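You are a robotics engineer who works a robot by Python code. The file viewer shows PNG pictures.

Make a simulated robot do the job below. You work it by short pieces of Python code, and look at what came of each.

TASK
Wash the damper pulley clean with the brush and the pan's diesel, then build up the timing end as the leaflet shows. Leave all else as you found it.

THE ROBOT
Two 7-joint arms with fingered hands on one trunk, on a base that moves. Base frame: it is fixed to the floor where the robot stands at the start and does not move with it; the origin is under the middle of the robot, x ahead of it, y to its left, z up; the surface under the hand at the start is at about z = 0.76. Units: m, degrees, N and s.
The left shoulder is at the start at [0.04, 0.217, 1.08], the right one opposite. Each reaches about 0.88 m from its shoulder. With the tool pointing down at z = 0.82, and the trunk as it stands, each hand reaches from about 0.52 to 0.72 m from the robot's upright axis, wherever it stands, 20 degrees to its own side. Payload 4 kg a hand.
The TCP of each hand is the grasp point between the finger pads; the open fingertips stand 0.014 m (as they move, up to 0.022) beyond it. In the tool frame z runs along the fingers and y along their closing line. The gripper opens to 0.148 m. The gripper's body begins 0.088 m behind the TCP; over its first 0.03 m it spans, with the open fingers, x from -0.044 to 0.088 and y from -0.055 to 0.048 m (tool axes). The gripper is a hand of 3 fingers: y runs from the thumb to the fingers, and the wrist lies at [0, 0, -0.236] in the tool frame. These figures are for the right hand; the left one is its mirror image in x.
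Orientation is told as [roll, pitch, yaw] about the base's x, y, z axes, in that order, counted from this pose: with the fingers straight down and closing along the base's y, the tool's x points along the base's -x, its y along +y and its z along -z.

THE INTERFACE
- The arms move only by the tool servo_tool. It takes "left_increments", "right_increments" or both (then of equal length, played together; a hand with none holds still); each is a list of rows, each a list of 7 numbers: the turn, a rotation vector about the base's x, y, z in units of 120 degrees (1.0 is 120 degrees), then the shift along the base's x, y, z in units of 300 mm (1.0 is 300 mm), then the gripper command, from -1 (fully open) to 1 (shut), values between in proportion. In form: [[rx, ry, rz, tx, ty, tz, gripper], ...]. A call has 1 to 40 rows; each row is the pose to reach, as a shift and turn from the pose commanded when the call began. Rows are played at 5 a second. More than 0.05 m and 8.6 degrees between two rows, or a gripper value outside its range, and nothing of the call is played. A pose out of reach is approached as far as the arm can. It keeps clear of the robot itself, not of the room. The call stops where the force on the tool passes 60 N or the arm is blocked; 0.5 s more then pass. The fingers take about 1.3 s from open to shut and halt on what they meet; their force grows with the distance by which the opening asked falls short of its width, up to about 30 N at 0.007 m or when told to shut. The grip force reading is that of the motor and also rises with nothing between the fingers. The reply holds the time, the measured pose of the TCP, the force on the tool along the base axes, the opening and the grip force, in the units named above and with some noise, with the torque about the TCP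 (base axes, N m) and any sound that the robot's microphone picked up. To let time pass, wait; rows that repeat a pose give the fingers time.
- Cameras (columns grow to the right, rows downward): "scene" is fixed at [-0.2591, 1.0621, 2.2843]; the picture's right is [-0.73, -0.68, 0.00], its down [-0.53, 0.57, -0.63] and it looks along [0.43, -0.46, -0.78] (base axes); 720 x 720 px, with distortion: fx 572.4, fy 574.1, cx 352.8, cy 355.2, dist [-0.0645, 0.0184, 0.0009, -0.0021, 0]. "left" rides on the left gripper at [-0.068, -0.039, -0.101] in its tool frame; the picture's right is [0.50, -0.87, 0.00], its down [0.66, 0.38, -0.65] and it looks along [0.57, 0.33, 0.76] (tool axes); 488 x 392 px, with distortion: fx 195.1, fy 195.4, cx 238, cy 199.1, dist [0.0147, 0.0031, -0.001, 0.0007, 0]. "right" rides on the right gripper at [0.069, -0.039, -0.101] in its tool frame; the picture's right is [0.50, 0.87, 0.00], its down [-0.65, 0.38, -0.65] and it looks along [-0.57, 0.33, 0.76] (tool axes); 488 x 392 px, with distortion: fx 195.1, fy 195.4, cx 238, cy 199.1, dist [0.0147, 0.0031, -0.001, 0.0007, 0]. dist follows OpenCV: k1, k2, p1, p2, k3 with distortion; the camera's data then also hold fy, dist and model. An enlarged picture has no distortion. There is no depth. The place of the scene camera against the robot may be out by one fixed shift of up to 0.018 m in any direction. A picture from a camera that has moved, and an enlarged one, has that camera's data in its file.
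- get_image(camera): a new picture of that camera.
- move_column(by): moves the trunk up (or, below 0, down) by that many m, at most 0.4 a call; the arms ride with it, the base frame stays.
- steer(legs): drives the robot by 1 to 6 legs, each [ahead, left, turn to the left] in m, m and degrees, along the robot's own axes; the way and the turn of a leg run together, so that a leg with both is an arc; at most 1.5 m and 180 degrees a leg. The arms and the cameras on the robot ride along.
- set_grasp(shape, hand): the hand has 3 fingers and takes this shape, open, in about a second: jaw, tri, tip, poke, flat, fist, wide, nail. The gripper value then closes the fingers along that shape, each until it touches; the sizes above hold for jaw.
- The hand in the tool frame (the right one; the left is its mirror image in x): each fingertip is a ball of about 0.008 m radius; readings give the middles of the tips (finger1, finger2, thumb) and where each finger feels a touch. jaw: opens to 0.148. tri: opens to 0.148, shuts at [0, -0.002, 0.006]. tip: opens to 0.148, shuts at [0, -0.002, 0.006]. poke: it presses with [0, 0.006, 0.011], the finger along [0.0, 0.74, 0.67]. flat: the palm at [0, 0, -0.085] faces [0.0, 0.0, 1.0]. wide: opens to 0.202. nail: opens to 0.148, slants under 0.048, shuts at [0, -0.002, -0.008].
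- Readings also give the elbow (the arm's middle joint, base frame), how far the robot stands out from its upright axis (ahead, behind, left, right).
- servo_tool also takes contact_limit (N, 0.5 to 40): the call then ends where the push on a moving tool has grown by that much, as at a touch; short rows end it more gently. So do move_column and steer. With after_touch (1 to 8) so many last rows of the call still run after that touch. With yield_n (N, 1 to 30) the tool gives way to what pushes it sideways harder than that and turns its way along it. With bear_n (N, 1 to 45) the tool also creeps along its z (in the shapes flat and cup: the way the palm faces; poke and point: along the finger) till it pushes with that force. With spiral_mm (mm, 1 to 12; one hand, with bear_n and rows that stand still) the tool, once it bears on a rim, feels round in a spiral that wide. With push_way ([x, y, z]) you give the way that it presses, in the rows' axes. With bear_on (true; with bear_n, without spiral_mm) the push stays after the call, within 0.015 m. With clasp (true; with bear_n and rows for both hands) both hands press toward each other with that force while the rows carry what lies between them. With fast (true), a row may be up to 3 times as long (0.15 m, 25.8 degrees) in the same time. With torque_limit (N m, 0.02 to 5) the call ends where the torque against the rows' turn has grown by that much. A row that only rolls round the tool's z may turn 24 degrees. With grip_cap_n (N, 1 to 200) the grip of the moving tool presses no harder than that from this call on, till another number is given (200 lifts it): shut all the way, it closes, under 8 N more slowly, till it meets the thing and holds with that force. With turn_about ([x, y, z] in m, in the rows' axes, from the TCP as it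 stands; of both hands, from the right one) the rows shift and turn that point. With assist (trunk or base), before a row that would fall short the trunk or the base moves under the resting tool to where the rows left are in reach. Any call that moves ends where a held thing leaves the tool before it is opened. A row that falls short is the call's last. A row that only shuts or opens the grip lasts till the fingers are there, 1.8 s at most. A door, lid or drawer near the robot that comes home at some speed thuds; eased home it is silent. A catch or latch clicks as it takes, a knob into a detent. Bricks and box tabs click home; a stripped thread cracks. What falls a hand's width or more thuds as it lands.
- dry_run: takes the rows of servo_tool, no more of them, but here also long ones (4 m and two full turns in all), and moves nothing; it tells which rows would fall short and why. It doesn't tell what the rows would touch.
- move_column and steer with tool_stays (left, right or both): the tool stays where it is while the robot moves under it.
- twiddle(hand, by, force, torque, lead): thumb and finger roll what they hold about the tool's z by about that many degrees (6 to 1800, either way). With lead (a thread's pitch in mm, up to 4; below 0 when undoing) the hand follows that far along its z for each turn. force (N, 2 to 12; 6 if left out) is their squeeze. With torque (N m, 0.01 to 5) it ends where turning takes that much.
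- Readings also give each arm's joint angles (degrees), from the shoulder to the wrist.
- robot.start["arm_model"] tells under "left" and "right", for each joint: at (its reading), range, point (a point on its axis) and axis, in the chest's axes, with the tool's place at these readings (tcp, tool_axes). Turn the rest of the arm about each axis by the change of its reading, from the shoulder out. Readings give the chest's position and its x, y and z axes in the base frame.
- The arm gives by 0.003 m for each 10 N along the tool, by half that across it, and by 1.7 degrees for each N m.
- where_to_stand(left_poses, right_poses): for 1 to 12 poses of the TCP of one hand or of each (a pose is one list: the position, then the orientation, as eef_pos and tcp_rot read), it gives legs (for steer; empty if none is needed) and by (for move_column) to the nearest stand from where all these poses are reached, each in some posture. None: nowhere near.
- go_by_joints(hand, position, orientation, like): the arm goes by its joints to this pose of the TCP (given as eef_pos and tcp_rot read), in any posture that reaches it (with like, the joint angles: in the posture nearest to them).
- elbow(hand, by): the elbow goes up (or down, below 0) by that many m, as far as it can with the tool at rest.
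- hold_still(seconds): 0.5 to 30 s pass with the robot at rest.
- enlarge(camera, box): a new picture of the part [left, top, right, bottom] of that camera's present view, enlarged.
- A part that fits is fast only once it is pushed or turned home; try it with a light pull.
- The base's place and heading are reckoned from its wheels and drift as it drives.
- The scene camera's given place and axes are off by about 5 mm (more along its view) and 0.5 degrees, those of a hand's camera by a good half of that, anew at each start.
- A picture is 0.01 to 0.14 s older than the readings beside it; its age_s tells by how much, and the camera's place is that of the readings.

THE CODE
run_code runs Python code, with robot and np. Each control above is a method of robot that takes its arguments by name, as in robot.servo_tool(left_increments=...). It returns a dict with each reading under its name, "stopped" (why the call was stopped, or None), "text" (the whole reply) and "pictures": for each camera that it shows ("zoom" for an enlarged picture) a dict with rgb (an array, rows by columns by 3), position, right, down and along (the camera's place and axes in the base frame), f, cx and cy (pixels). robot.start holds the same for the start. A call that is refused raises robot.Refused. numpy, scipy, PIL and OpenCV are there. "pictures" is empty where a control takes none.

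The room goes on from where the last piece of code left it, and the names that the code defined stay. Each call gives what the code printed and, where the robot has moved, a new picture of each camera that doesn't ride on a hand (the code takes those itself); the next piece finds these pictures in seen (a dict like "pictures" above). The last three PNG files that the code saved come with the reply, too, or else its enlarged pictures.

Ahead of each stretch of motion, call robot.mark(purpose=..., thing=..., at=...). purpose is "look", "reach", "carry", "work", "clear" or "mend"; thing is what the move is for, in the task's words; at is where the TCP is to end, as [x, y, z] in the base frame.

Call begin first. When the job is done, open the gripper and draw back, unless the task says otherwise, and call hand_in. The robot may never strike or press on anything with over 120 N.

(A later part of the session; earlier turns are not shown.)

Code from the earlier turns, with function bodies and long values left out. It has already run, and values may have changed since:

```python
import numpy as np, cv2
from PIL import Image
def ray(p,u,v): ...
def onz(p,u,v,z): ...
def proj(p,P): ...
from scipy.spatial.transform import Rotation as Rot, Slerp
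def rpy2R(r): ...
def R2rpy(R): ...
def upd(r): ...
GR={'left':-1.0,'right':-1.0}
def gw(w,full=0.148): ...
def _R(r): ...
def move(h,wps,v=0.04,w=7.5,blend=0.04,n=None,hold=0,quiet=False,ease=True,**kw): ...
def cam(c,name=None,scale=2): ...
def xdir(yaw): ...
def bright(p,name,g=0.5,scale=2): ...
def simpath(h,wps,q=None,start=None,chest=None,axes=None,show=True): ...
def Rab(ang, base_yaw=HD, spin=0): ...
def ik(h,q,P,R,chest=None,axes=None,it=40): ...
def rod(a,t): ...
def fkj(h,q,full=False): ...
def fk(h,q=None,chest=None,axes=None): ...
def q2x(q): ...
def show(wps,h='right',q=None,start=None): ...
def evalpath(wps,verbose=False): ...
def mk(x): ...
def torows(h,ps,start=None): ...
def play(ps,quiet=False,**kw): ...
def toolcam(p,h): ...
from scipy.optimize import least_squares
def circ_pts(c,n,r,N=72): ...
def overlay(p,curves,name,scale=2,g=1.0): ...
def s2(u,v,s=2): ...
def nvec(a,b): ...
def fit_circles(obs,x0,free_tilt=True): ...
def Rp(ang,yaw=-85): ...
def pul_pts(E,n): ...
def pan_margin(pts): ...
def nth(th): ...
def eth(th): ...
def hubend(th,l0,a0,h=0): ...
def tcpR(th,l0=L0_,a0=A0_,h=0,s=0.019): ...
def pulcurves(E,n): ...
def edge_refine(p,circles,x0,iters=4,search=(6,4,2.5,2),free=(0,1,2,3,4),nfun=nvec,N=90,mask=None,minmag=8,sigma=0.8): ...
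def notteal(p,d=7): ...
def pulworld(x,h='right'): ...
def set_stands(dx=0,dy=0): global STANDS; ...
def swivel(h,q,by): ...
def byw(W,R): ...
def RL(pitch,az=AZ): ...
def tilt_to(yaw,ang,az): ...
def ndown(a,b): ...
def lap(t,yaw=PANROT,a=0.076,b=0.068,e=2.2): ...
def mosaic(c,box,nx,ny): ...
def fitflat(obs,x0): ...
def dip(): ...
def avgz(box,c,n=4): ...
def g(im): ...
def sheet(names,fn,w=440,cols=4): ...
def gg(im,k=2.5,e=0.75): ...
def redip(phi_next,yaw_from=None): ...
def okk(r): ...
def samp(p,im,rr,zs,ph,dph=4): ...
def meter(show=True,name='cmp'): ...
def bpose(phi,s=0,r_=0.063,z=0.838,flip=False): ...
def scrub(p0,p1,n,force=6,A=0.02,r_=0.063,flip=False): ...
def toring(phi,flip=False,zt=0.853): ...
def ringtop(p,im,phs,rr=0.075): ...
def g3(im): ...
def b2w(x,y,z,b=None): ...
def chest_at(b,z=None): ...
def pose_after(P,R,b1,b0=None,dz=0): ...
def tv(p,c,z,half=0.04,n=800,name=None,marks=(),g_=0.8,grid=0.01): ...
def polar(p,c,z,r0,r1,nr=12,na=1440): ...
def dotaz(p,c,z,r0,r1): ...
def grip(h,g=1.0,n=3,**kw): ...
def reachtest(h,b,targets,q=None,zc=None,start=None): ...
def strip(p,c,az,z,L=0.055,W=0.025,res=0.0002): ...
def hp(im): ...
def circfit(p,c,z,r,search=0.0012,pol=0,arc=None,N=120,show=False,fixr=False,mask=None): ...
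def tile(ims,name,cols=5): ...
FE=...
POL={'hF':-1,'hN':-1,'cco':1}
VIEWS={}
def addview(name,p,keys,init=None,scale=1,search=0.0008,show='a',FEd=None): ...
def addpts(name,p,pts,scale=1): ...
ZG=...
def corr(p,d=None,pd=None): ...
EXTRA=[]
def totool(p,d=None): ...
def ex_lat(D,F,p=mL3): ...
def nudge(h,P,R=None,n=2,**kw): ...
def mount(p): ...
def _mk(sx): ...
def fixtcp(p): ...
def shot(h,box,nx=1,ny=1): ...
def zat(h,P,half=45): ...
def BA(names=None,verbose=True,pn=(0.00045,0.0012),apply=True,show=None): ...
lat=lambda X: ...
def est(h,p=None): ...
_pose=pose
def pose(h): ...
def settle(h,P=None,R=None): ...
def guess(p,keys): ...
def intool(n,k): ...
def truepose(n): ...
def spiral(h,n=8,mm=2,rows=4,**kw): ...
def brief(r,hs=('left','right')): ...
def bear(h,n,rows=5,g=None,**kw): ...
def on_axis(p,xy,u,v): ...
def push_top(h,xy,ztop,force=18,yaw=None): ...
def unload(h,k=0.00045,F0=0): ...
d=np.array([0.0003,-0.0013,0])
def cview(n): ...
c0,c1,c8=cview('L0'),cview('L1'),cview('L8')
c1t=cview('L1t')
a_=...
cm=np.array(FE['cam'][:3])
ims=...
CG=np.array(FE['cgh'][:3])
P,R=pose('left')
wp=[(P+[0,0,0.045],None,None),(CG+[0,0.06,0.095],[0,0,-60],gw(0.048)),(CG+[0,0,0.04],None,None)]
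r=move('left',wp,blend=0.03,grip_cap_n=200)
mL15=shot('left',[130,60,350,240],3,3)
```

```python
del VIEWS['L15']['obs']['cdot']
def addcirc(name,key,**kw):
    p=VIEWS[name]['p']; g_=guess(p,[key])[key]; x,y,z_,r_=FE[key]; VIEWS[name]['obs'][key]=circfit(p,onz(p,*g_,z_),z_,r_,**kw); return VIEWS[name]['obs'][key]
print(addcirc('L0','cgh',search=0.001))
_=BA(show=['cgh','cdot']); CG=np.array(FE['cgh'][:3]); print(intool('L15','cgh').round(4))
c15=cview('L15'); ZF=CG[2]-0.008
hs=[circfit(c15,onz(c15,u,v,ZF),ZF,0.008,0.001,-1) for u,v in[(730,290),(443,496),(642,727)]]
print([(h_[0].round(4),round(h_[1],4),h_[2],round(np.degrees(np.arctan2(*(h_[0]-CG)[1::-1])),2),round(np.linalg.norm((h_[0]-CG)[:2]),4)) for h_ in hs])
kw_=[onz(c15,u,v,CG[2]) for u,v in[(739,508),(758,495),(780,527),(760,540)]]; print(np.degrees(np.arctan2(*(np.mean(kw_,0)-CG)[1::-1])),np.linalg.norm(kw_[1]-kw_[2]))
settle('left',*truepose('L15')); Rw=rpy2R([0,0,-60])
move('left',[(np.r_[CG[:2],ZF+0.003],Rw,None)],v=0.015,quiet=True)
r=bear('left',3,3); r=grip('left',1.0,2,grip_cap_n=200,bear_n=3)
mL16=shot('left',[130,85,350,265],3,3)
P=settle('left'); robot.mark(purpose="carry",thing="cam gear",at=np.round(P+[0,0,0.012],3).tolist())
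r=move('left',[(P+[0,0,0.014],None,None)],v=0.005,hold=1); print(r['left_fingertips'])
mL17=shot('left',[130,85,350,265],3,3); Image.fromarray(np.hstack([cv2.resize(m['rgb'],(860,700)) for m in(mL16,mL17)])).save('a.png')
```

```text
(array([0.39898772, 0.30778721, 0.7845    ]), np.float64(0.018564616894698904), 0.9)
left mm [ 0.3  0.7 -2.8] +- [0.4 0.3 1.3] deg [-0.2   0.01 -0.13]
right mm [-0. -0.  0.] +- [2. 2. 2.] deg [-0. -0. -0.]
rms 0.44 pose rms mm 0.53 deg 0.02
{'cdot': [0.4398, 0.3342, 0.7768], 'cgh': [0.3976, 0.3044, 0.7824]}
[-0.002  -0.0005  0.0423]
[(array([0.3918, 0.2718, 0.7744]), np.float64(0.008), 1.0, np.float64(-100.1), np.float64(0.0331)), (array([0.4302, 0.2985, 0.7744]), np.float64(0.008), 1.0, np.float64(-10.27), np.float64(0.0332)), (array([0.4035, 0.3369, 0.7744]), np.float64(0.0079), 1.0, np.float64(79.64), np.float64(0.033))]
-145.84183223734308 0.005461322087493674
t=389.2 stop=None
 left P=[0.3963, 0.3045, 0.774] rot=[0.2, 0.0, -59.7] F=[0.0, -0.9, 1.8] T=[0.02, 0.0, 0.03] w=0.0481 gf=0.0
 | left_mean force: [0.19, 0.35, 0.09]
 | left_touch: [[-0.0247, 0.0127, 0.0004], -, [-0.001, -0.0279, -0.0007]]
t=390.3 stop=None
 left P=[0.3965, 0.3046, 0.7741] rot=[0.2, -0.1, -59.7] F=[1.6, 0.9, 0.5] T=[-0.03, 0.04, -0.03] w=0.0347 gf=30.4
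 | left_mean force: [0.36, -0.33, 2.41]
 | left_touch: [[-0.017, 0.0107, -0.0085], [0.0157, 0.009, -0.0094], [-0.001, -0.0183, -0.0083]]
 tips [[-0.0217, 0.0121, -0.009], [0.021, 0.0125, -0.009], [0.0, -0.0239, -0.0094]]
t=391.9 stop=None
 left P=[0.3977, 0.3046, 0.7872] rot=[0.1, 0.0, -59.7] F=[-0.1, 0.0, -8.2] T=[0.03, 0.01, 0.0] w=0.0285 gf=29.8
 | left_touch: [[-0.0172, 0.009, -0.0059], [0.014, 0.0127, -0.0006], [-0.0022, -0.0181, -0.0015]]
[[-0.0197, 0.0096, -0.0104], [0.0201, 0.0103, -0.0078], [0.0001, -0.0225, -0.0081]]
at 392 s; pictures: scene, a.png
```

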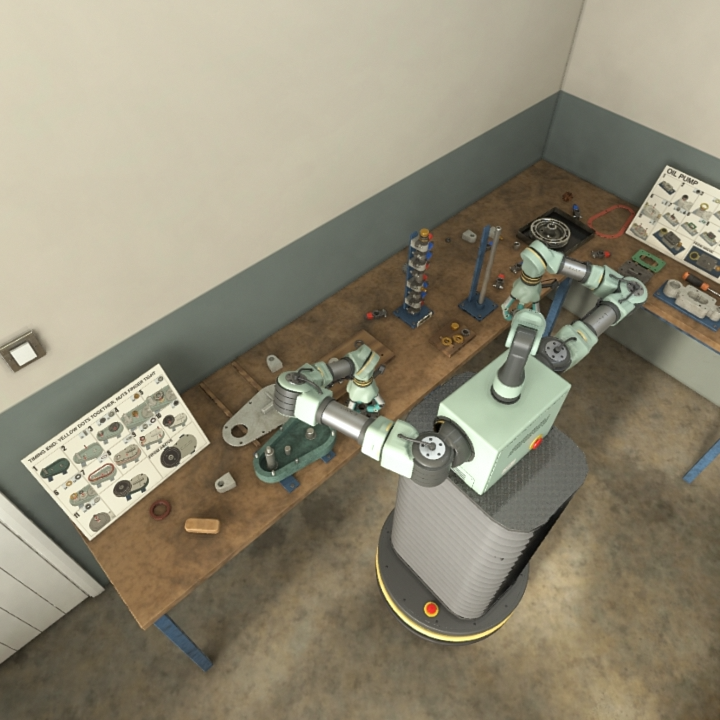

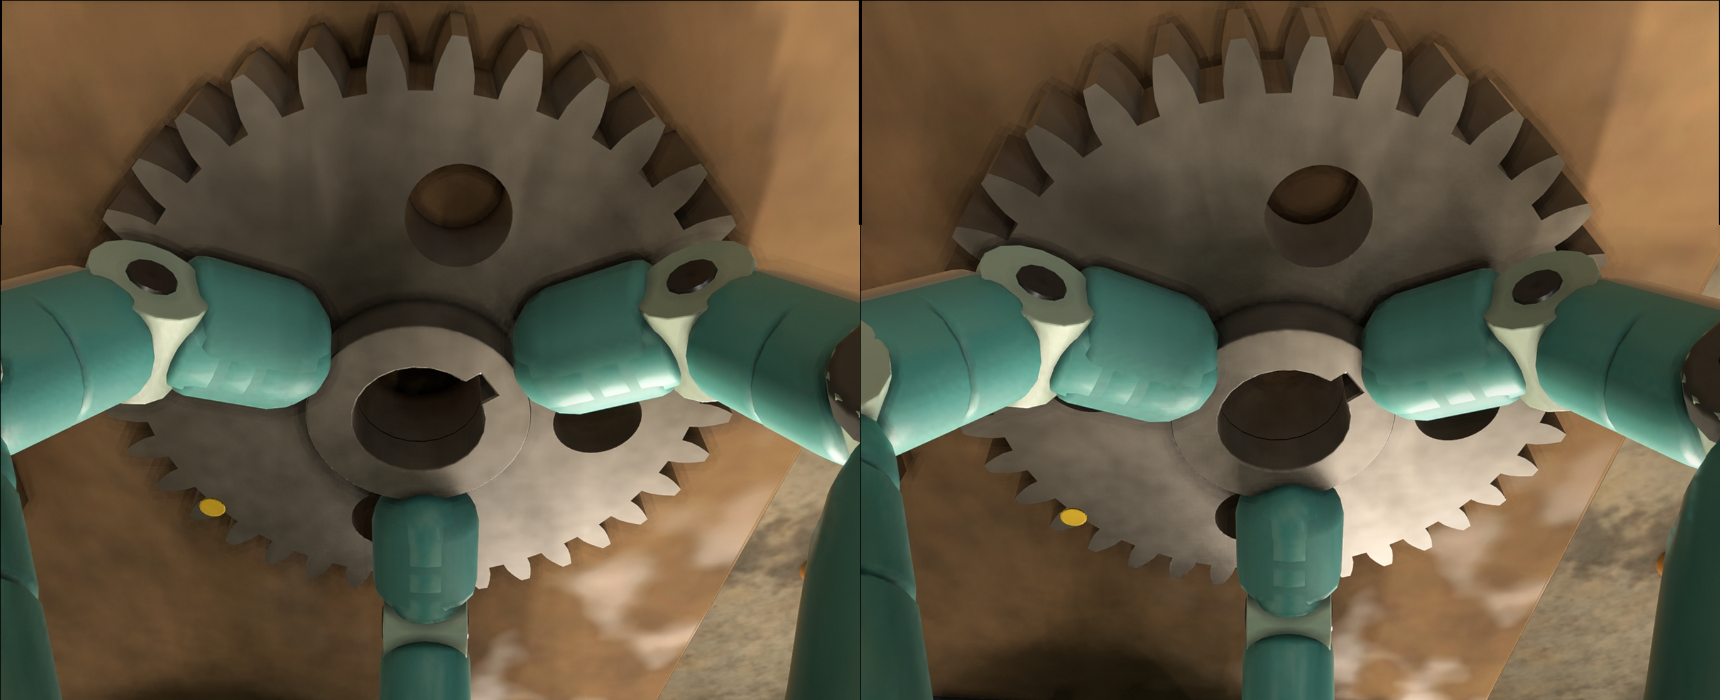

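```python
def flipz(p):
    """tool-frame picture, turned so that z is up (x,y,z)->(-x,y,-z): equals the base frame at yaw 0"""
    q=totool(p); Fm=np.diag([-1.,1,-1]); q['position']=Fm@q['position']
    for k in('right','down','along'): q[k]=Fm@q[k]
    return q
def camgear_pose(p,x0=(0,0,0.0083,0,0,-85.5),plot=None):
    q=flipz(p); mk=notteal(p,9); x=np.array(x0,float)
    def circles(x):
        R=Rot.from_euler('xyz',[x[3],x[4],x[5]],degrees=True).as_matrix(); n=R[:,2]; c=x[:3]
        return n,[(c,0.0109),(c,0.0186)]+[(c+R@np.r_[0.033*xdir(45+90*k)[:2],-0.008],0.008) for k in range(4)]
    im=cv2.GaussianBlur(np.asarray(p['rgb']).astype(np.float32),(0,0),0.9)
    for s in (14,9,5,3,2.5):
        n,cs=circles(x); ob=[]
        for j,(c,r_) in enumerate(cs):
            uv=proj(q,circ_pts(c,n,r_,60)); t=np.roll(uv,-1,0)-np.roll(uv,1,0); nr=np.c_[t[:,1],-t[:,0]]; nr/=np.linalg.norm(nr,axis=1)[:,None]; ss=np.arange(-s-1,s+1.01,0.25)
            for k in range(60):
                u,v=uv[k]
                if not(20<u<im.shape[1]-20 and 20<v<im.shape[0]-20) or not mk[int(v),int(u)]: continue
                pts=(uv[k]+ss[:,None]*nr[k]).astype(np.float32); pr=cv2.remap(im,pts[None,:,0].copy(),pts[None,:,1].copy(),cv2.INTER_LINEAR)[0]
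                g_=np.linalg.norm(pr[4:]-pr[:-4],axis=1); i=np.argmax(g_*np.exp(-0.5*(ss[2:-2]/s)**2))
                if g_[i]>2.5: ob.append((j,*ray(q,*(uv[k]+ss[2:-2][i]*nr[k]))))
        J=np.array([o[0] for o in ob]);O=np.array([o[1] for o in ob]);D=np.array([o[2] for o in ob])
        def res(x):
            n,cs=circles(x); C=np.array([c for c,r_ in cs])[J]; RR=np.array([r_ for c,r_ in cs])[J]; X=O+D*(((C-O)@n)/(D@n))[:,None]; return np.linalg.norm(X-C,axis=1)-RR
        x=least_squares(res,x,loss='cauchy',f_scale=0.0002,x_scale=[1e-3]*3+[1,1,1]).x
    if plot: n,cs=circles(x); overlay(q,[circ_pts(c,n,r_) for c,r_ in cs],plot,scale=1,g=0.7)
    return x,len(ob),np.median(np.abs(res(x)))
for m,nm in((mL16,'a'),(mL17,'b')):
    x,n_,e=camgear_pose(m,plot=nm); print(x[:3].round(4),x[3:].round(2),n_,round(e,5))
```

```text
[0.     0.0016 0.0086] [-6.00e-02  1.90e-01 -8.53e+01] 227 7e-05
[-0.0005  0.0008  0.0088] [  4.2    2.46 -84.5 ] 218 7e-05
at 392 s; pictures: a.png, b.png
```

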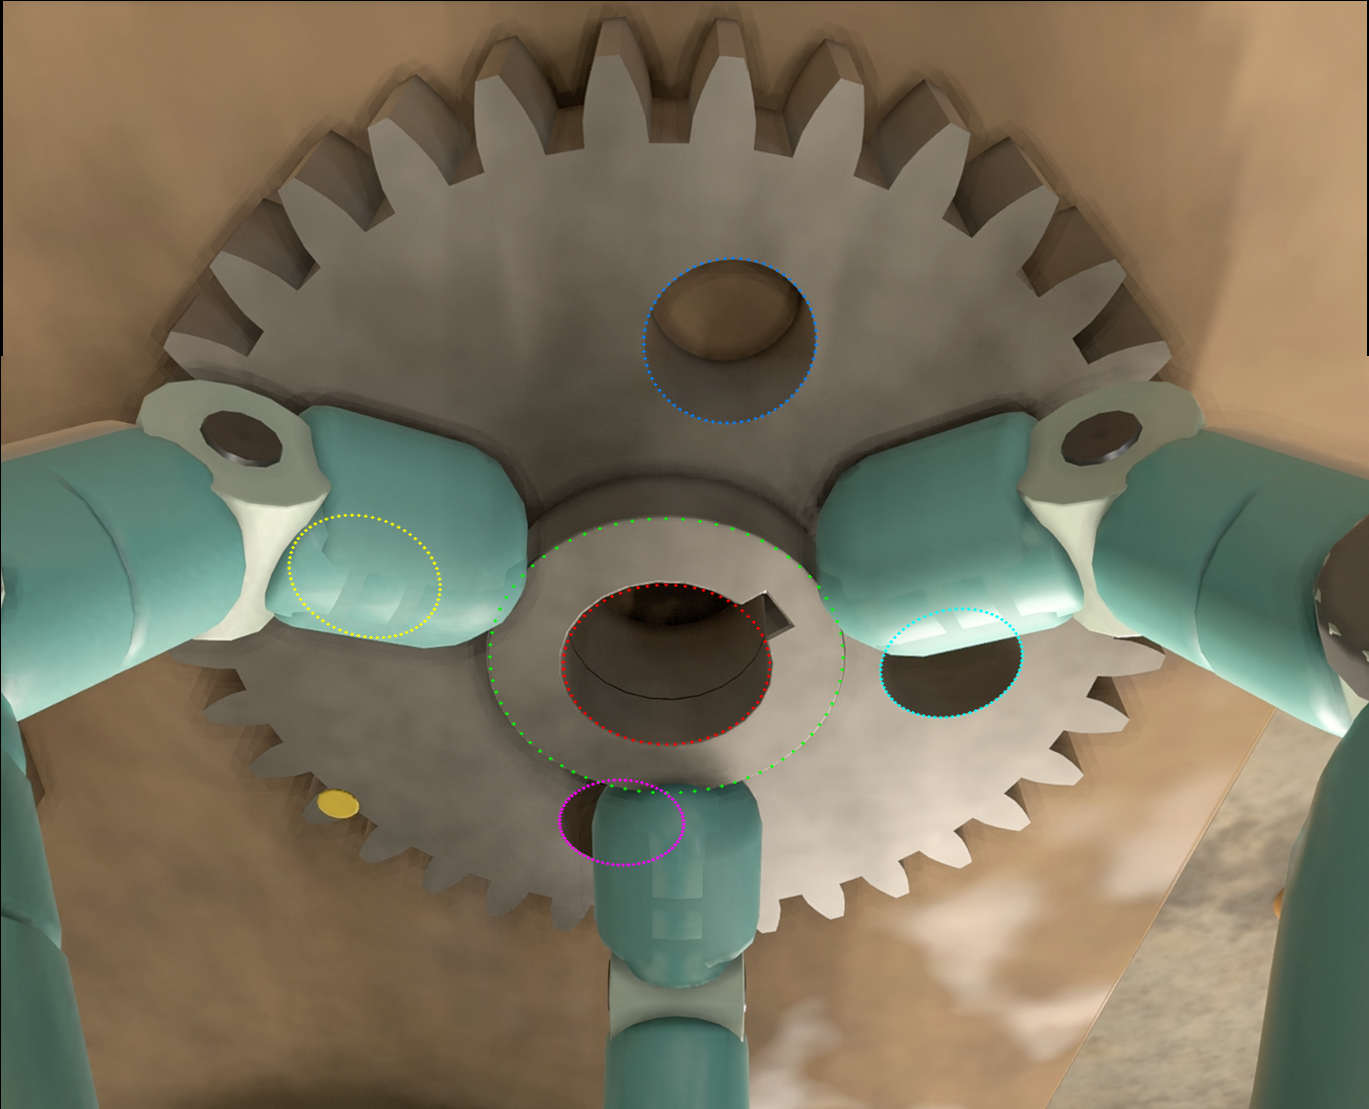

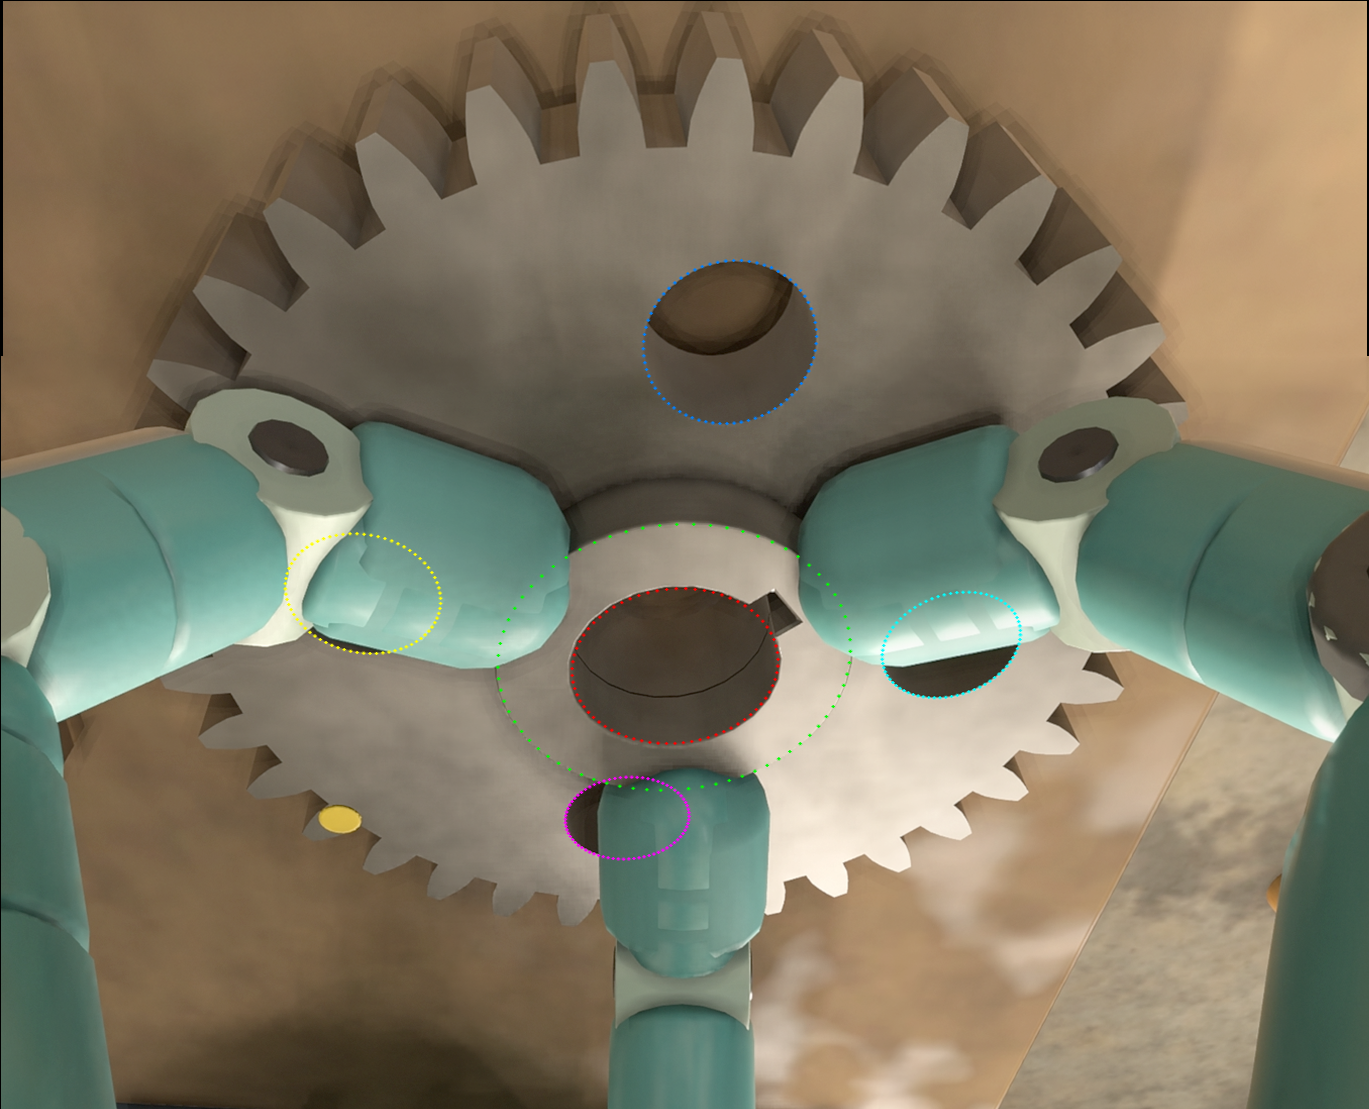

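```python
r=upd(robot.hold_still(seconds=1.5)); brief(r,('left',)); print(r['left_fingertips'])
mL18=shot('left',[130,85,350,265],3,3); xg,n_,e=camgear_pose(mL18,x,plot='a'); print(xg[:3].round(4),xg[3:].round(2),n_,round(e,5))
```

```text
t=393.4 stop=None
 left P=[0.3979, 0.3045, 0.7872] rot=[0.1, 0.0, -59.7] F=[0.0, -0.2, -7.8] T=[-0.01, -0.01, 0.0] w=0.0287 gf=30.1
 | left_mean force: [0.03, 0.3, -7.88]
 | left_touch: [[-0.0165, 0.0108, -0.0055], [0.0156, 0.0115, -0.0003], [-0.0019, -0.0184, -0.0014]]
[[-0.0186, 0.0101, -0.0103], [0.0207, 0.0117, -0.0081], [0.0001, -0.0225, -0.0081]]
[-0.0007  0.0009  0.0087] [  4.42   2.24 -83.88] 217 6e-05
at 393 s; pictures: scene, a.png
```

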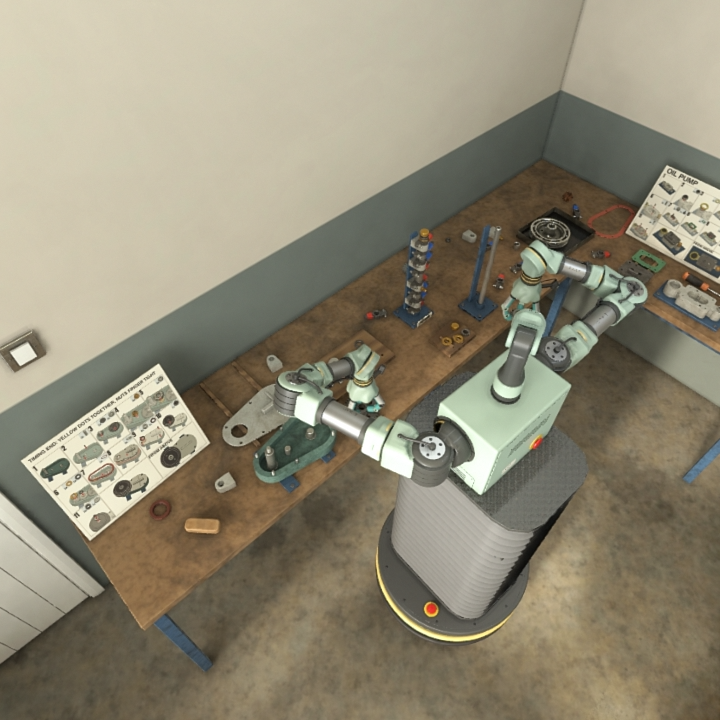

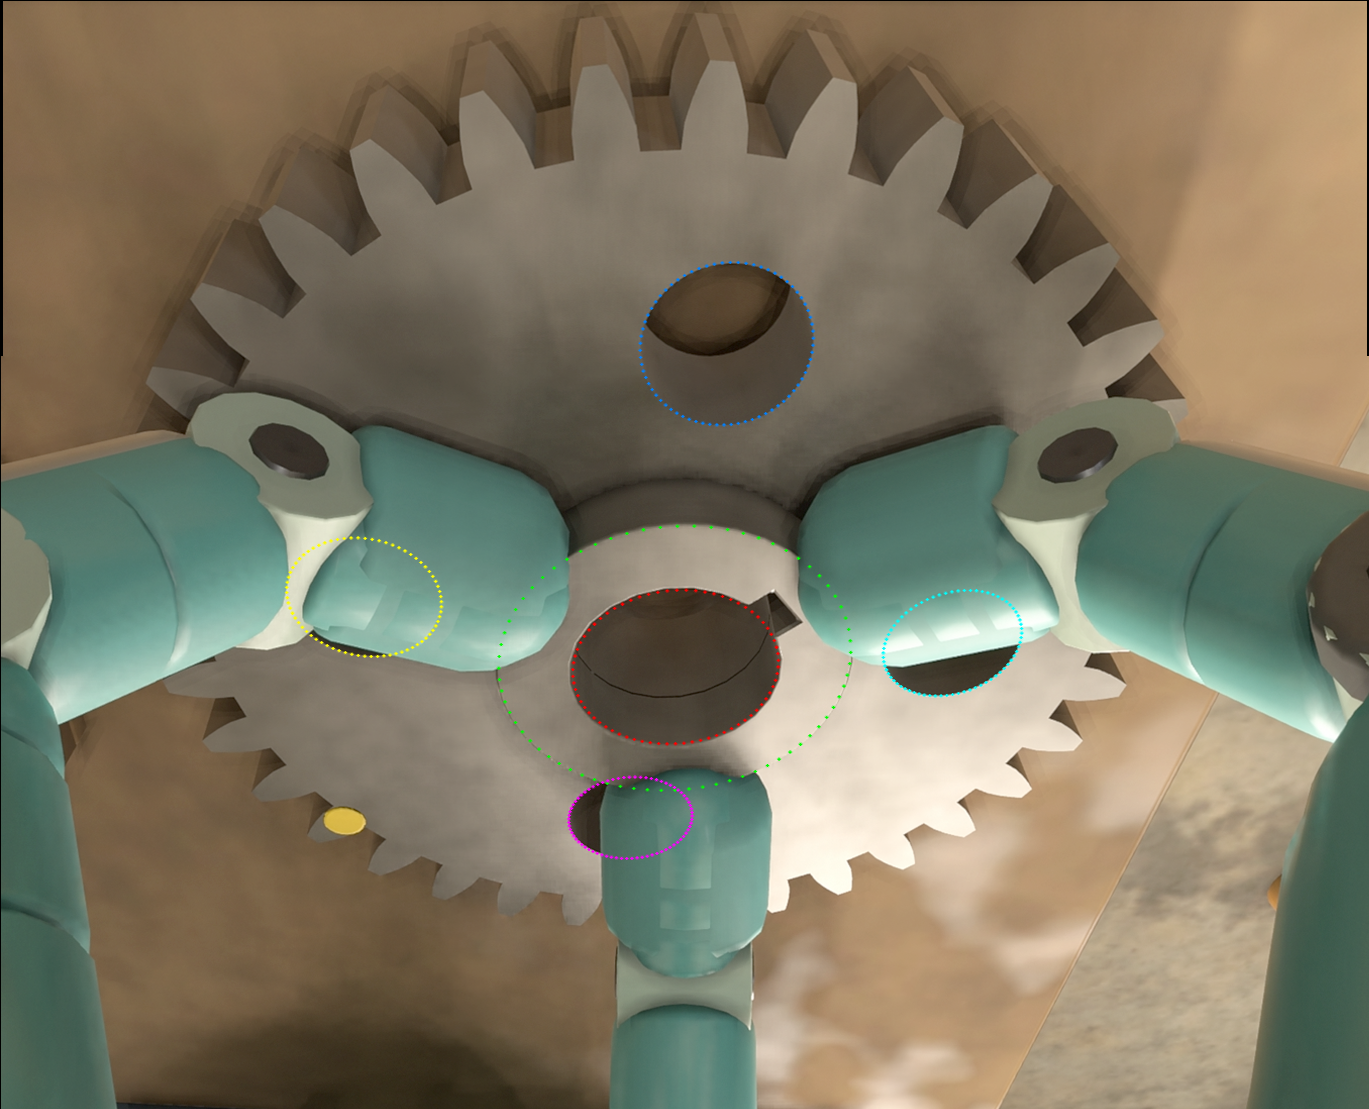

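```python
Fm=np.diag([-1.,1,-1])
def toolfor(x,C,az):
    """TCP pose that puts a held part (pose x in the flipped tool frame) level at C with its own x axis at azimuth az"""
    Rg=Rot.from_euler('xyz',x[3:6],degrees=True).as_matrix(); R=Rot.from_euler('z',az,degrees=True).as_matrix()@Rg.T@Fm
    return np.array(C,float)-R@Fm@x[:3],R
def partworld(x,P,R):
    Rg=R@Fm@Rot.from_euler('xyz',x[3:6],degrees=True).as_matrix(); return P+R@Fm@x[:3],Rot.from_matrix(Rg).as_euler('xyz',degrees=True)
settle('left'); P,R=pose('left'); cm=np.array(FE['cam'][:3]); KAZ=-95.0
Pa,Ra=toolfor(xg,cm+[0,-0.01,0.058],KAZ); Pb,Rb=toolfor(xg,cm+[0,0,0.034],KAZ); print(R2rpy(Rb))
robot.mark(purpose="carry",thing="cam gear",at=np.round(Pb-[0,0,0.034],3).tolist())
r=move('left',[(np.r_[P[:2],0.875],None,None),(Pa,Ra,None),(Pb,Rb,None)],v=0.025,w=6,blend=0.025,hold=1); print(r['left_fingertips'])
mL19=shot('left',[130,85,350,265],3,3); xg,n_,e=camgear_pose(mL19,xg); print(xg[:3].round(4),xg[3:].round(2),n_,round(e,5))
pl=cam('left','a',2)
```

```text
[ -2.7037206    4.15615322 -11.13602562]
t=397.7 stop=None
 left P=[0.4431, 0.4843, 0.8508] rot=[-2.7, 4.0, -11.3] F=[0.0, 0.5, -7.8] T=[-0.02, 0.01, 0.01] w=0.0278 gf=29.7
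 | left_touch: [[-0.0166, 0.0099, -0.0071], [0.0141, 0.0144, -0.0005], [-0.0014, -0.0164, -0.0013]]
[[-0.0198, 0.0106, -0.0091], [0.0202, 0.0117, -0.0074], [-0.0002, -0.0226, -0.0097]]
[-0.0004  0.0016  0.0084] [  3.37   1.33 -84.  ] 208 7e-05
at 398 s; pictures: scene, a.png
```

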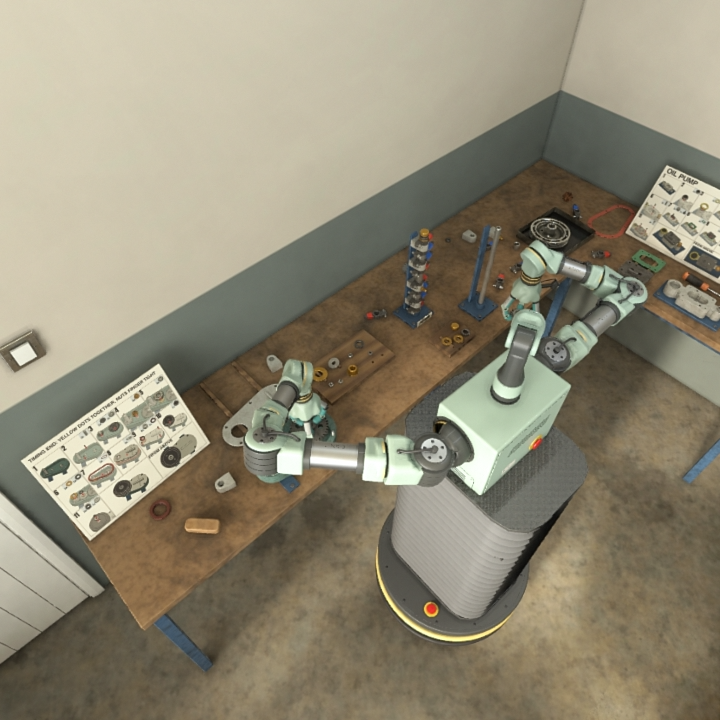

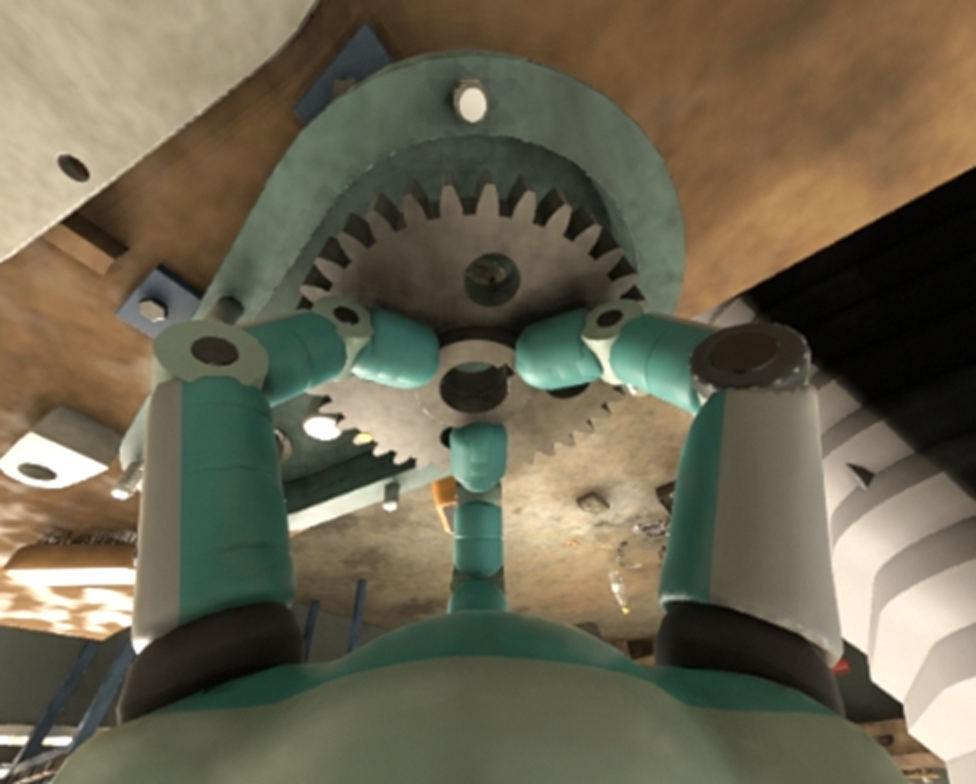

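```python
mL19f=shot('left',[45,20,270,265],3,4)
FE['dN']=[*FE['hN'][:2],FE['hN'][2]+0.012,0.0025]; FE['dF'][3]=0.0025; ZG.update(dN='dt',dF='dt')
EXTRA.append((None,lambda D,F,T:[v for a_,b_ in(('dN','hN'),('dF','hF')) if a_ in F and b_ in F for v in (F[a_][:2]-F[b_][:2])/0.0003]))
ks=['sFB','sFS','dN']; addview('L19',mL19f,ks,guess(mL19f,ks),1,search=0.0012)
_=BA(show=['cam','dN','sFB','sFS']); Pt,Rt=truepose('L19'); c_,e_=partworld(xg,Pt,Rt); cm=np.array(FE['cam'][:3]); print('gear',c_.round(4),e_.round(2),'foot offset',(c_+Rot.from_euler('xyz',e_,degrees=True).apply([0,0,-0.022])-cm).round(4))
```

```text
L19 sFB [0.4967 0.4379 0.8436] r 0.00288 1.0
L19 sFS [0.4964 0.6395 0.8436] r 0.00292 0.97
L19 dN [0.4017 0.5777 0.8397] r 0.00276 0.67
left mm [ 0.2  0.5 -3.1] +- [0.4 0.3 1.3] deg [-0.22  0.02 -0.09]
right mm [-0.  0.  0.] +- [2. 2. 2.] deg [0. 0. 0.]
rms 0.48 pose rms mm 0.51 deg 0.03
{'cam': [0.4436, 0.4836, 0.8259], 'dN': [0.3988, 0.5835, 0.8401], 'sFB': [0.4965, 0.4391, 0.8436], 'sFS': [0.4966, 0.6487, 0.8436]}
gear [0.4442 0.4864 0.8606] [ -0.81  -0.97 -95.42] foot offset [0.0003 0.0024 0.0127]
at 398 s; pictures: a.png
```

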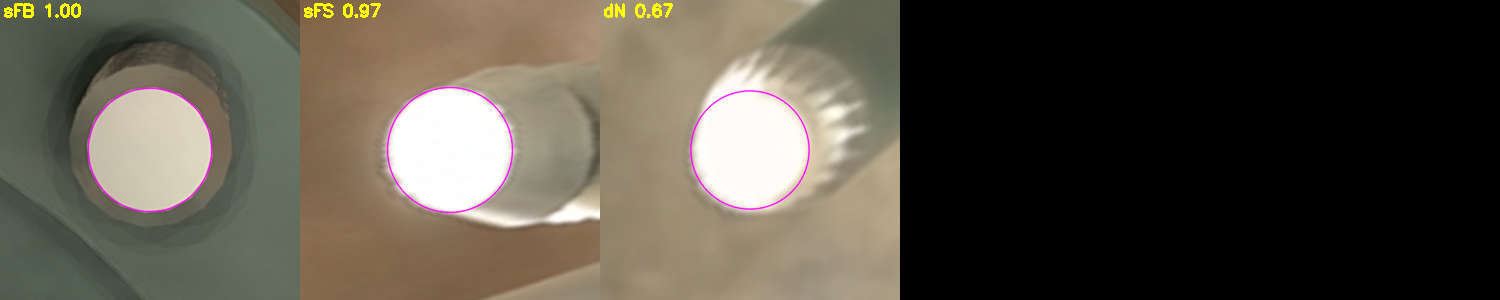

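```python
def locate(h,keys,search=0.0012,show=None,pn=(0.0006,0.0012),verbose=True):
    """the hand's true pose from known features in its camera"""
    ob=[]; ims=[]; p0=fixtcp(dict(cam(h),hand=h,tcp=_pose(h))); c0=corr(p0)
    for k in keys:
        X=np.array(FE[k][:3]); u=np.ravel(proj(c0,X)); dep=(X-c0['position'])@c0['along']
        if not(8<u[0]<480 and 8<u[1]<384) or dep<0.02: print(k,'out of view'); continue
        half=float(np.clip(195*FE[k][3]*3/dep,40,90)); hy=half*392/488; l=float(np.clip(u[0]-half,0,488-2*half)); t=float(np.clip(u[1]-hy,0,392-2*hy))
        p=shot(h,[l,t,l+2*half,t+2*hy]); c=corr(p)
        try: c2,r2,q=circfit(c,X,X[2],FE[k][3],search,POL.get(k,0),fixr=False)
        except Exception as e: print(k,'no rim'); continue
        im=tv(c,c2,X[2],half=max(r2*1.7,0.007),n=250,marks=[(*c2[:2],r2)],grid=None); cv2.putText(im,'%s %.2f'%(k,q),(3,16),0,0.55,(255,255,0),2); ims.append(im)
        if q>=0.55 and abs(r2-FE[k][3])<0.0004: ob.append((p,np.ravel(proj(c,c2)),X))
        if verbose: print('  ',k,((c2-X)[:2]*1e3).round(1),'r %.4f'%r2,q)
    pm=np.r_[0.3*(p0['read'][0]-p0['tcp'][0]),0,0,0]
    def res(x):
        o=[]
        for p,u,X in ob: o+=list((np.ravel(proj(corr(p,pd=x),X))-u)/0.8)
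        return np.r_[o,(x-pm)[:3]/pn[0],x[3:]/pn[1]]
    x=least_squares(res,pm,loss='soft_l1',f_scale=2,x_scale=1e-3).x; P,R=p0['tcp']; Pt,Rt=P+x[:3],Rot.from_rotvec(x[3:]).as_matrix()@R
    if show and ims: tile(ims,show)
    settle(h,Pt,Rt); return Pt,Rt
settle('left',Pt,Rt); Pb,Rb=toolfor(xg,cm+[0,0,0.0255],KAZ)
move('left',[(Pb,Rb,None)],v=0.006,quiet=True,hold=1)
Pt,Rt=locate('left',['sFB','sFS'])
mL20=shot('left',[130,85,350,265],3,3); xg,n_,e=camgear_pose(mL20,xg); c_,e_=partworld(xg,Pt,Rt); off=c_+Rot.from_euler('xyz',e_,degrees=True).apply([0,0,-0.022])-cm
print(xg.round(4),'gear',c_.round(4),e_.round(2),'foot offset',off.round(4))
if np.linalg.norm(off[:2])<0.002:
    robot.mark(purpose="work",thing="cam gear (onto the cam shaft)",at=np.round(Pb-[0,0,0.025],3).tolist())
    P1,R1=toolfor(xg,cm+[0,0,0.0235],KAZ); P2,R2=toolfor(xg,cm+[0,0,0.002],KAZ)
    r=move('left',[(P1,R1,None),(P2,R2,None)],v=0.003,contact_limit=5,blend=0.001)
    Pt,Rt=locate('left',['sFB','sFS'],verbose=False); mL21=shot('left',[130,85,350,265],3,3); xg,n_,e=camgear_pose(mL21,xg,plot='a'); c_,e_=partworld(xg,Pt,Rt); print('gear',(c_-cm).round(4),e_.round(2))
```

```text
sFB [-0.2 -0.2] r 0.0030 1.0
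   sFS [0.2 0.1] r 0.0031 0.94
[-2.0000e-04  1.5000e-03  8.8000e-03  3.2018e+00  1.4342e+00 -8.4228e+01] gear [0.4435 0.4829 0.8517] [ -0.49  -0.11 -95.19] foot offset [-0.0002 -0.0007  0.0038]
t=400.1 stop=stopped in row 4 (left hand): the force on the tool changed by as much as was asked; the commanded pose now lies on the row's line, as far along as the tool got
 left P=[0.4428, 0.4813, 0.8397] rot=[-1.5, 3.1, -10.8] F=[-0.1, 0.0, -7.4] T=[0.02, -0.02, -0.02] w=0.0277 gf=29.5
 | left_touch: [[-0.017, 0.0096, -0.0072], [0.014, 0.0128, -0.0006], [-0.002, -0.018, -0.0023]]
gear [-0.0007 -0.0015  0.023 ] [-1.100e+00 -4.000e-02 -9.487e+01]
at 400 s; pictures: scene, a.png
```

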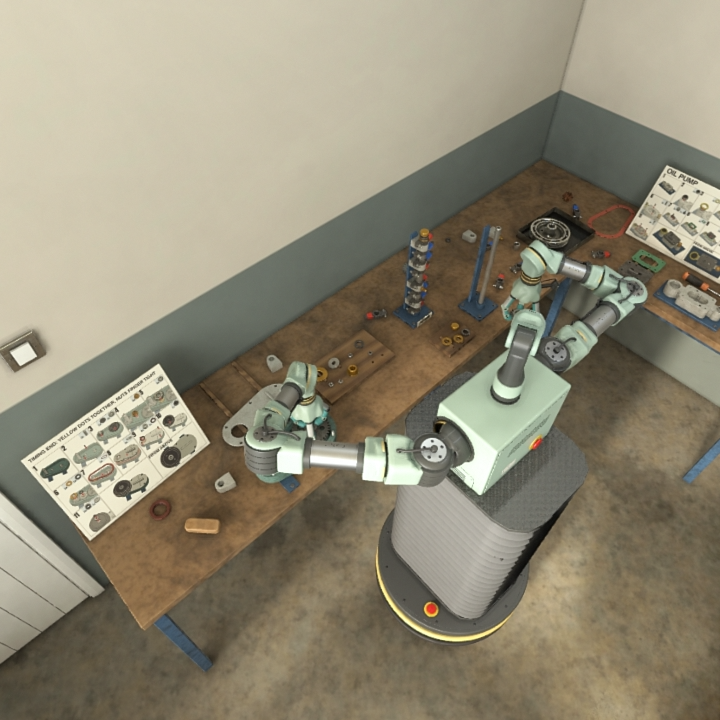

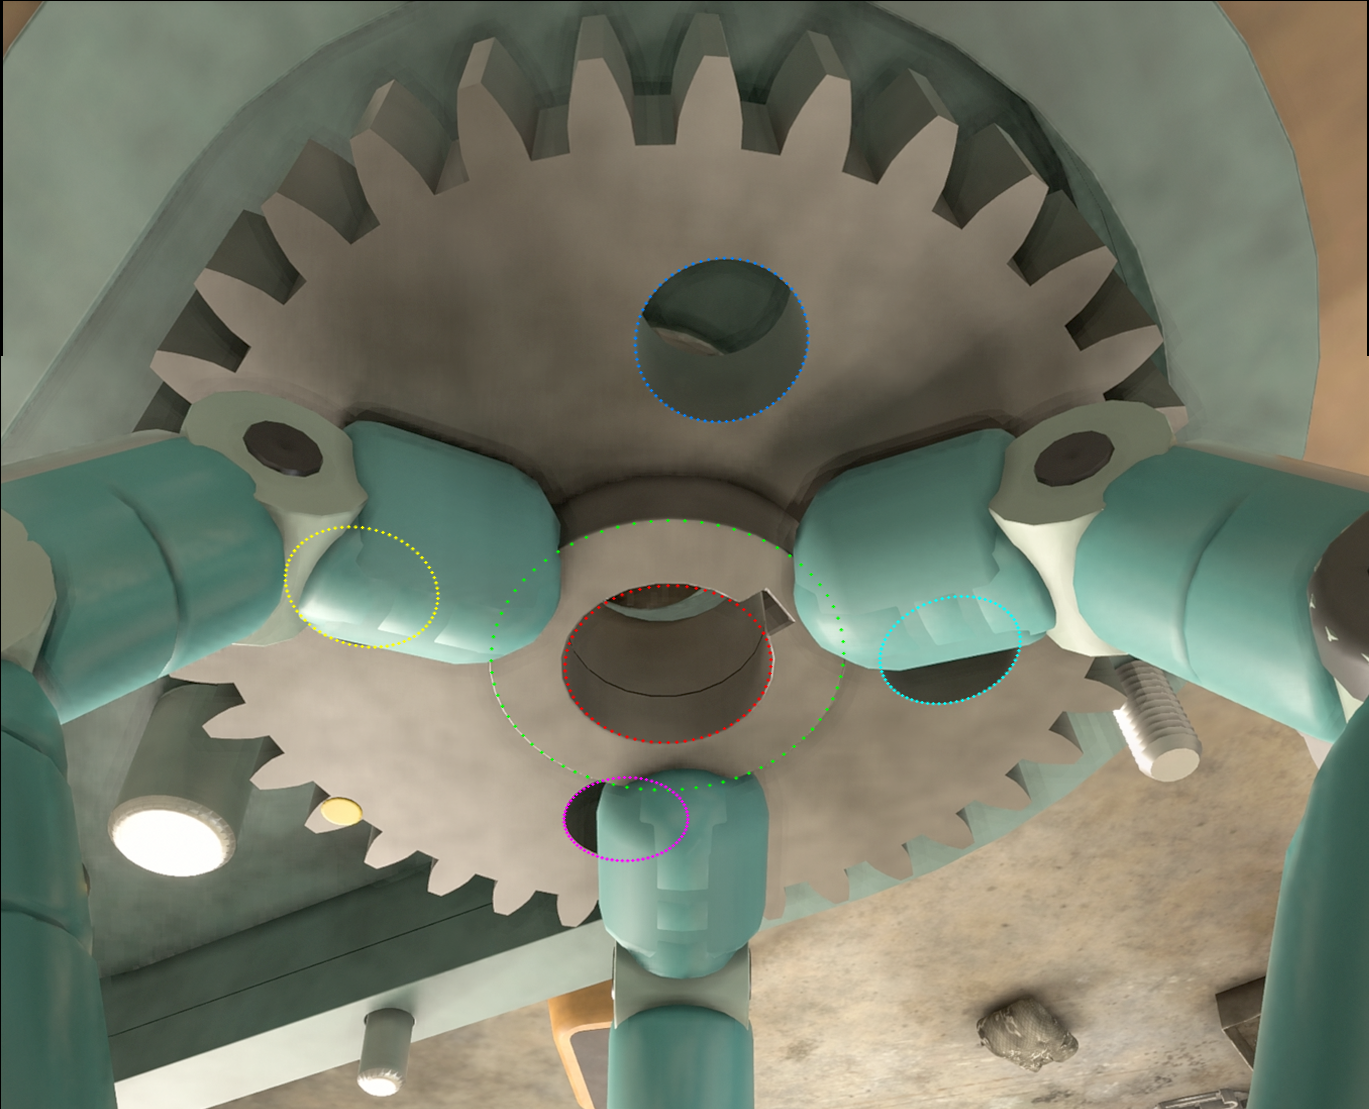

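```python
def seek(h,d,R=None,force=3,rad=0.0007,turns=1.0,n_in=3,per=8,tail=3,**kw):
    P,R0_=pose(h); R=R0_ if R is None else R; d=np.r_[d[:2],0]; ps=[]
    for k in range(1,n_in+1): ps.append((P+d*k/n_in,Rot.from_rotvec(Rot.from_matrix(R@R0_.T).as_rotvec()*k/n_in).as_matrix()@R0_,GR[h]))
    m=int(turns*per)
    for k in range(1,m+1): ps.append((P+d+rad*min(1,k/2)*xdir(360*k/per),R,GR[h]))
    ps+=[(P+d,R,GR[h])]*tail
    return play({h:ps},bear_n=force,push_way=[0,0,-1],**kw)
def gearstate(plot=None):
    global xg
    Pt,Rt=locate('left',['sFB','sFS','sNB'],verbose=False); m=shot('left',[130,85,350,265],3,3); xg,n_,e=camgear_pose(m,xg,plot=plot); c_,e_=partworld(xg,Pt,Rt)
    off=c_+Rot.from_euler('xyz',e_,degrees=True).apply([0,0,-0.022])-cm; print('hub',(c_-cm).round(4),'foot',off.round(4),e_.round(2)); return off,e_
off,e_=gearstate()
r=seek('left',-off,toolfor(xg,cm,KAZ)[1],force=3,turns=0,tail=4)
off,e_=gearstate('a')
```

```text
hub [-0.0008 -0.0015  0.023 ] foot [-0.0012 -0.0015  0.001 ] [-1.120e+00 -2.000e-02 -9.483e+01]
t=402.1 stop=None
 left P=[0.4427, 0.4829, 0.8342] rot=[-1.5, 1.9, -10.8] F=[0.3, 0.2, -8.9] T=[-0.01, 0.02, 0.02] w=0.0273 gf=29.8
 | left_mean force: [0.11, -0.16, -8.04]
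 | left_touch: [[-0.0169, 0.0112, -0.0069], [0.014, 0.0129, -0.0009], [-0.0023, -0.017, -0.0025]]
hub [0.0003 0.0002 0.018 ] foot [-0.      0.0001 -0.004 ] [ -0.7   -0.32 -95.17]
at 402 s; pictures: scene, a.png
```

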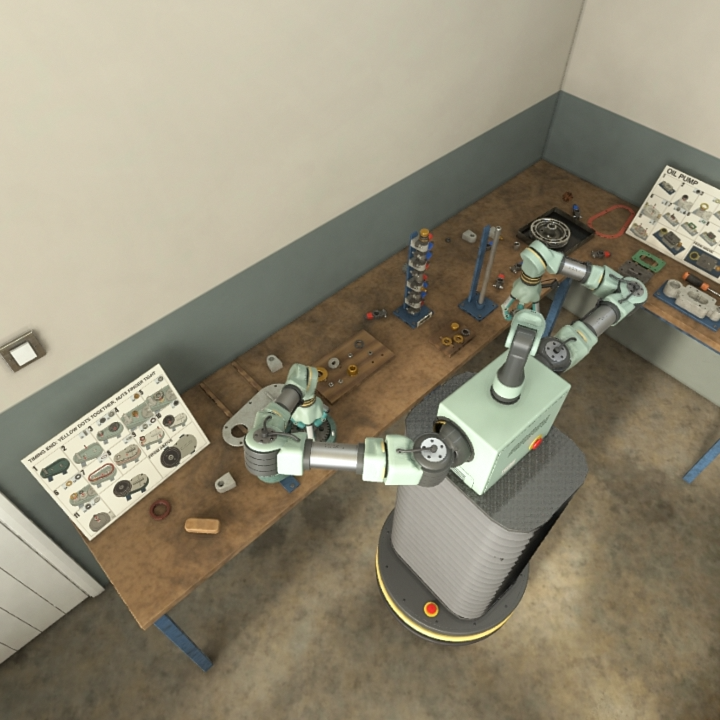

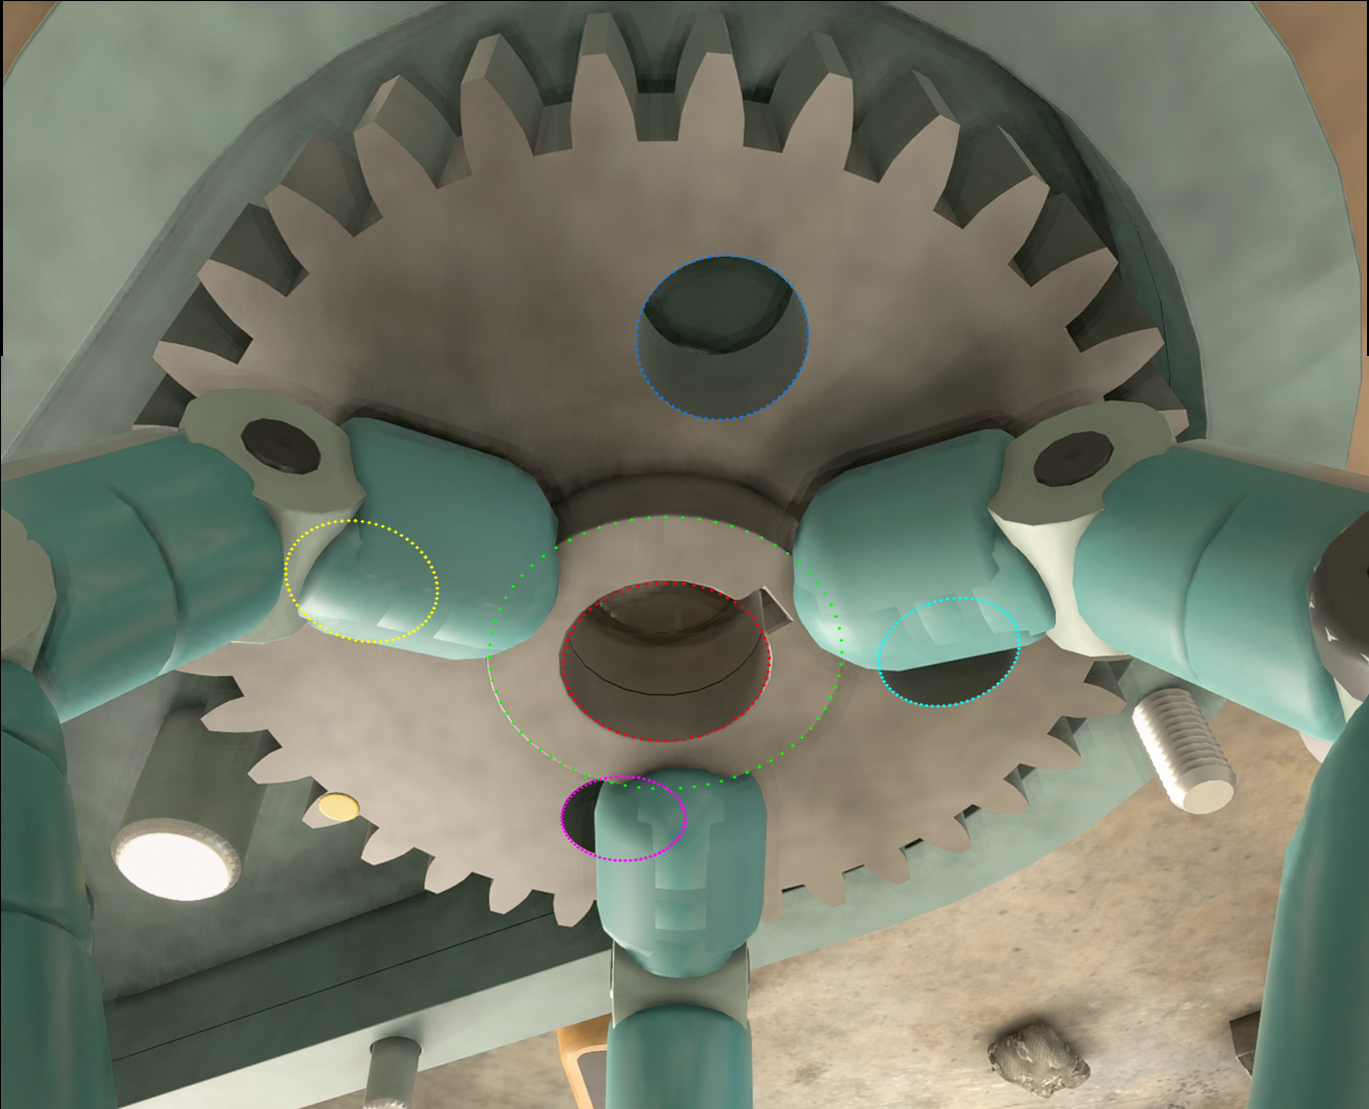

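```python
P,R=pose('left')
r=move('left',[(P-[0,0,0.021],None,None)],v=0.004,contact_limit=7)
off,e_=gearstate('a')
```

```text
t=404.3 stop=stopped in row 7 (left hand): the force on the tool changed by as much as was asked; the commanded pose now lies on the row's line, as far along as the tool got
 left P=[0.4427, 0.4824, 0.8166] rot=[-1.5, 1.9, -10.8] F=[-2.3, 1.7, -5.5] T=[-0.02, 0.02, 0.0] w=0.0281 gf=29.9
 | left_touch: [[-0.0181, 0.0107, -0.007], [0.014, 0.0126, -0.0012], [-0.0025, -0.0176, -0.0019]]
hub [ 0.     -0.0002 -0.0007] foot [-0.0002 -0.0001 -0.0227] [ -0.44   0.18 -95.09]
at 404 s; pictures: scene, a.png
```

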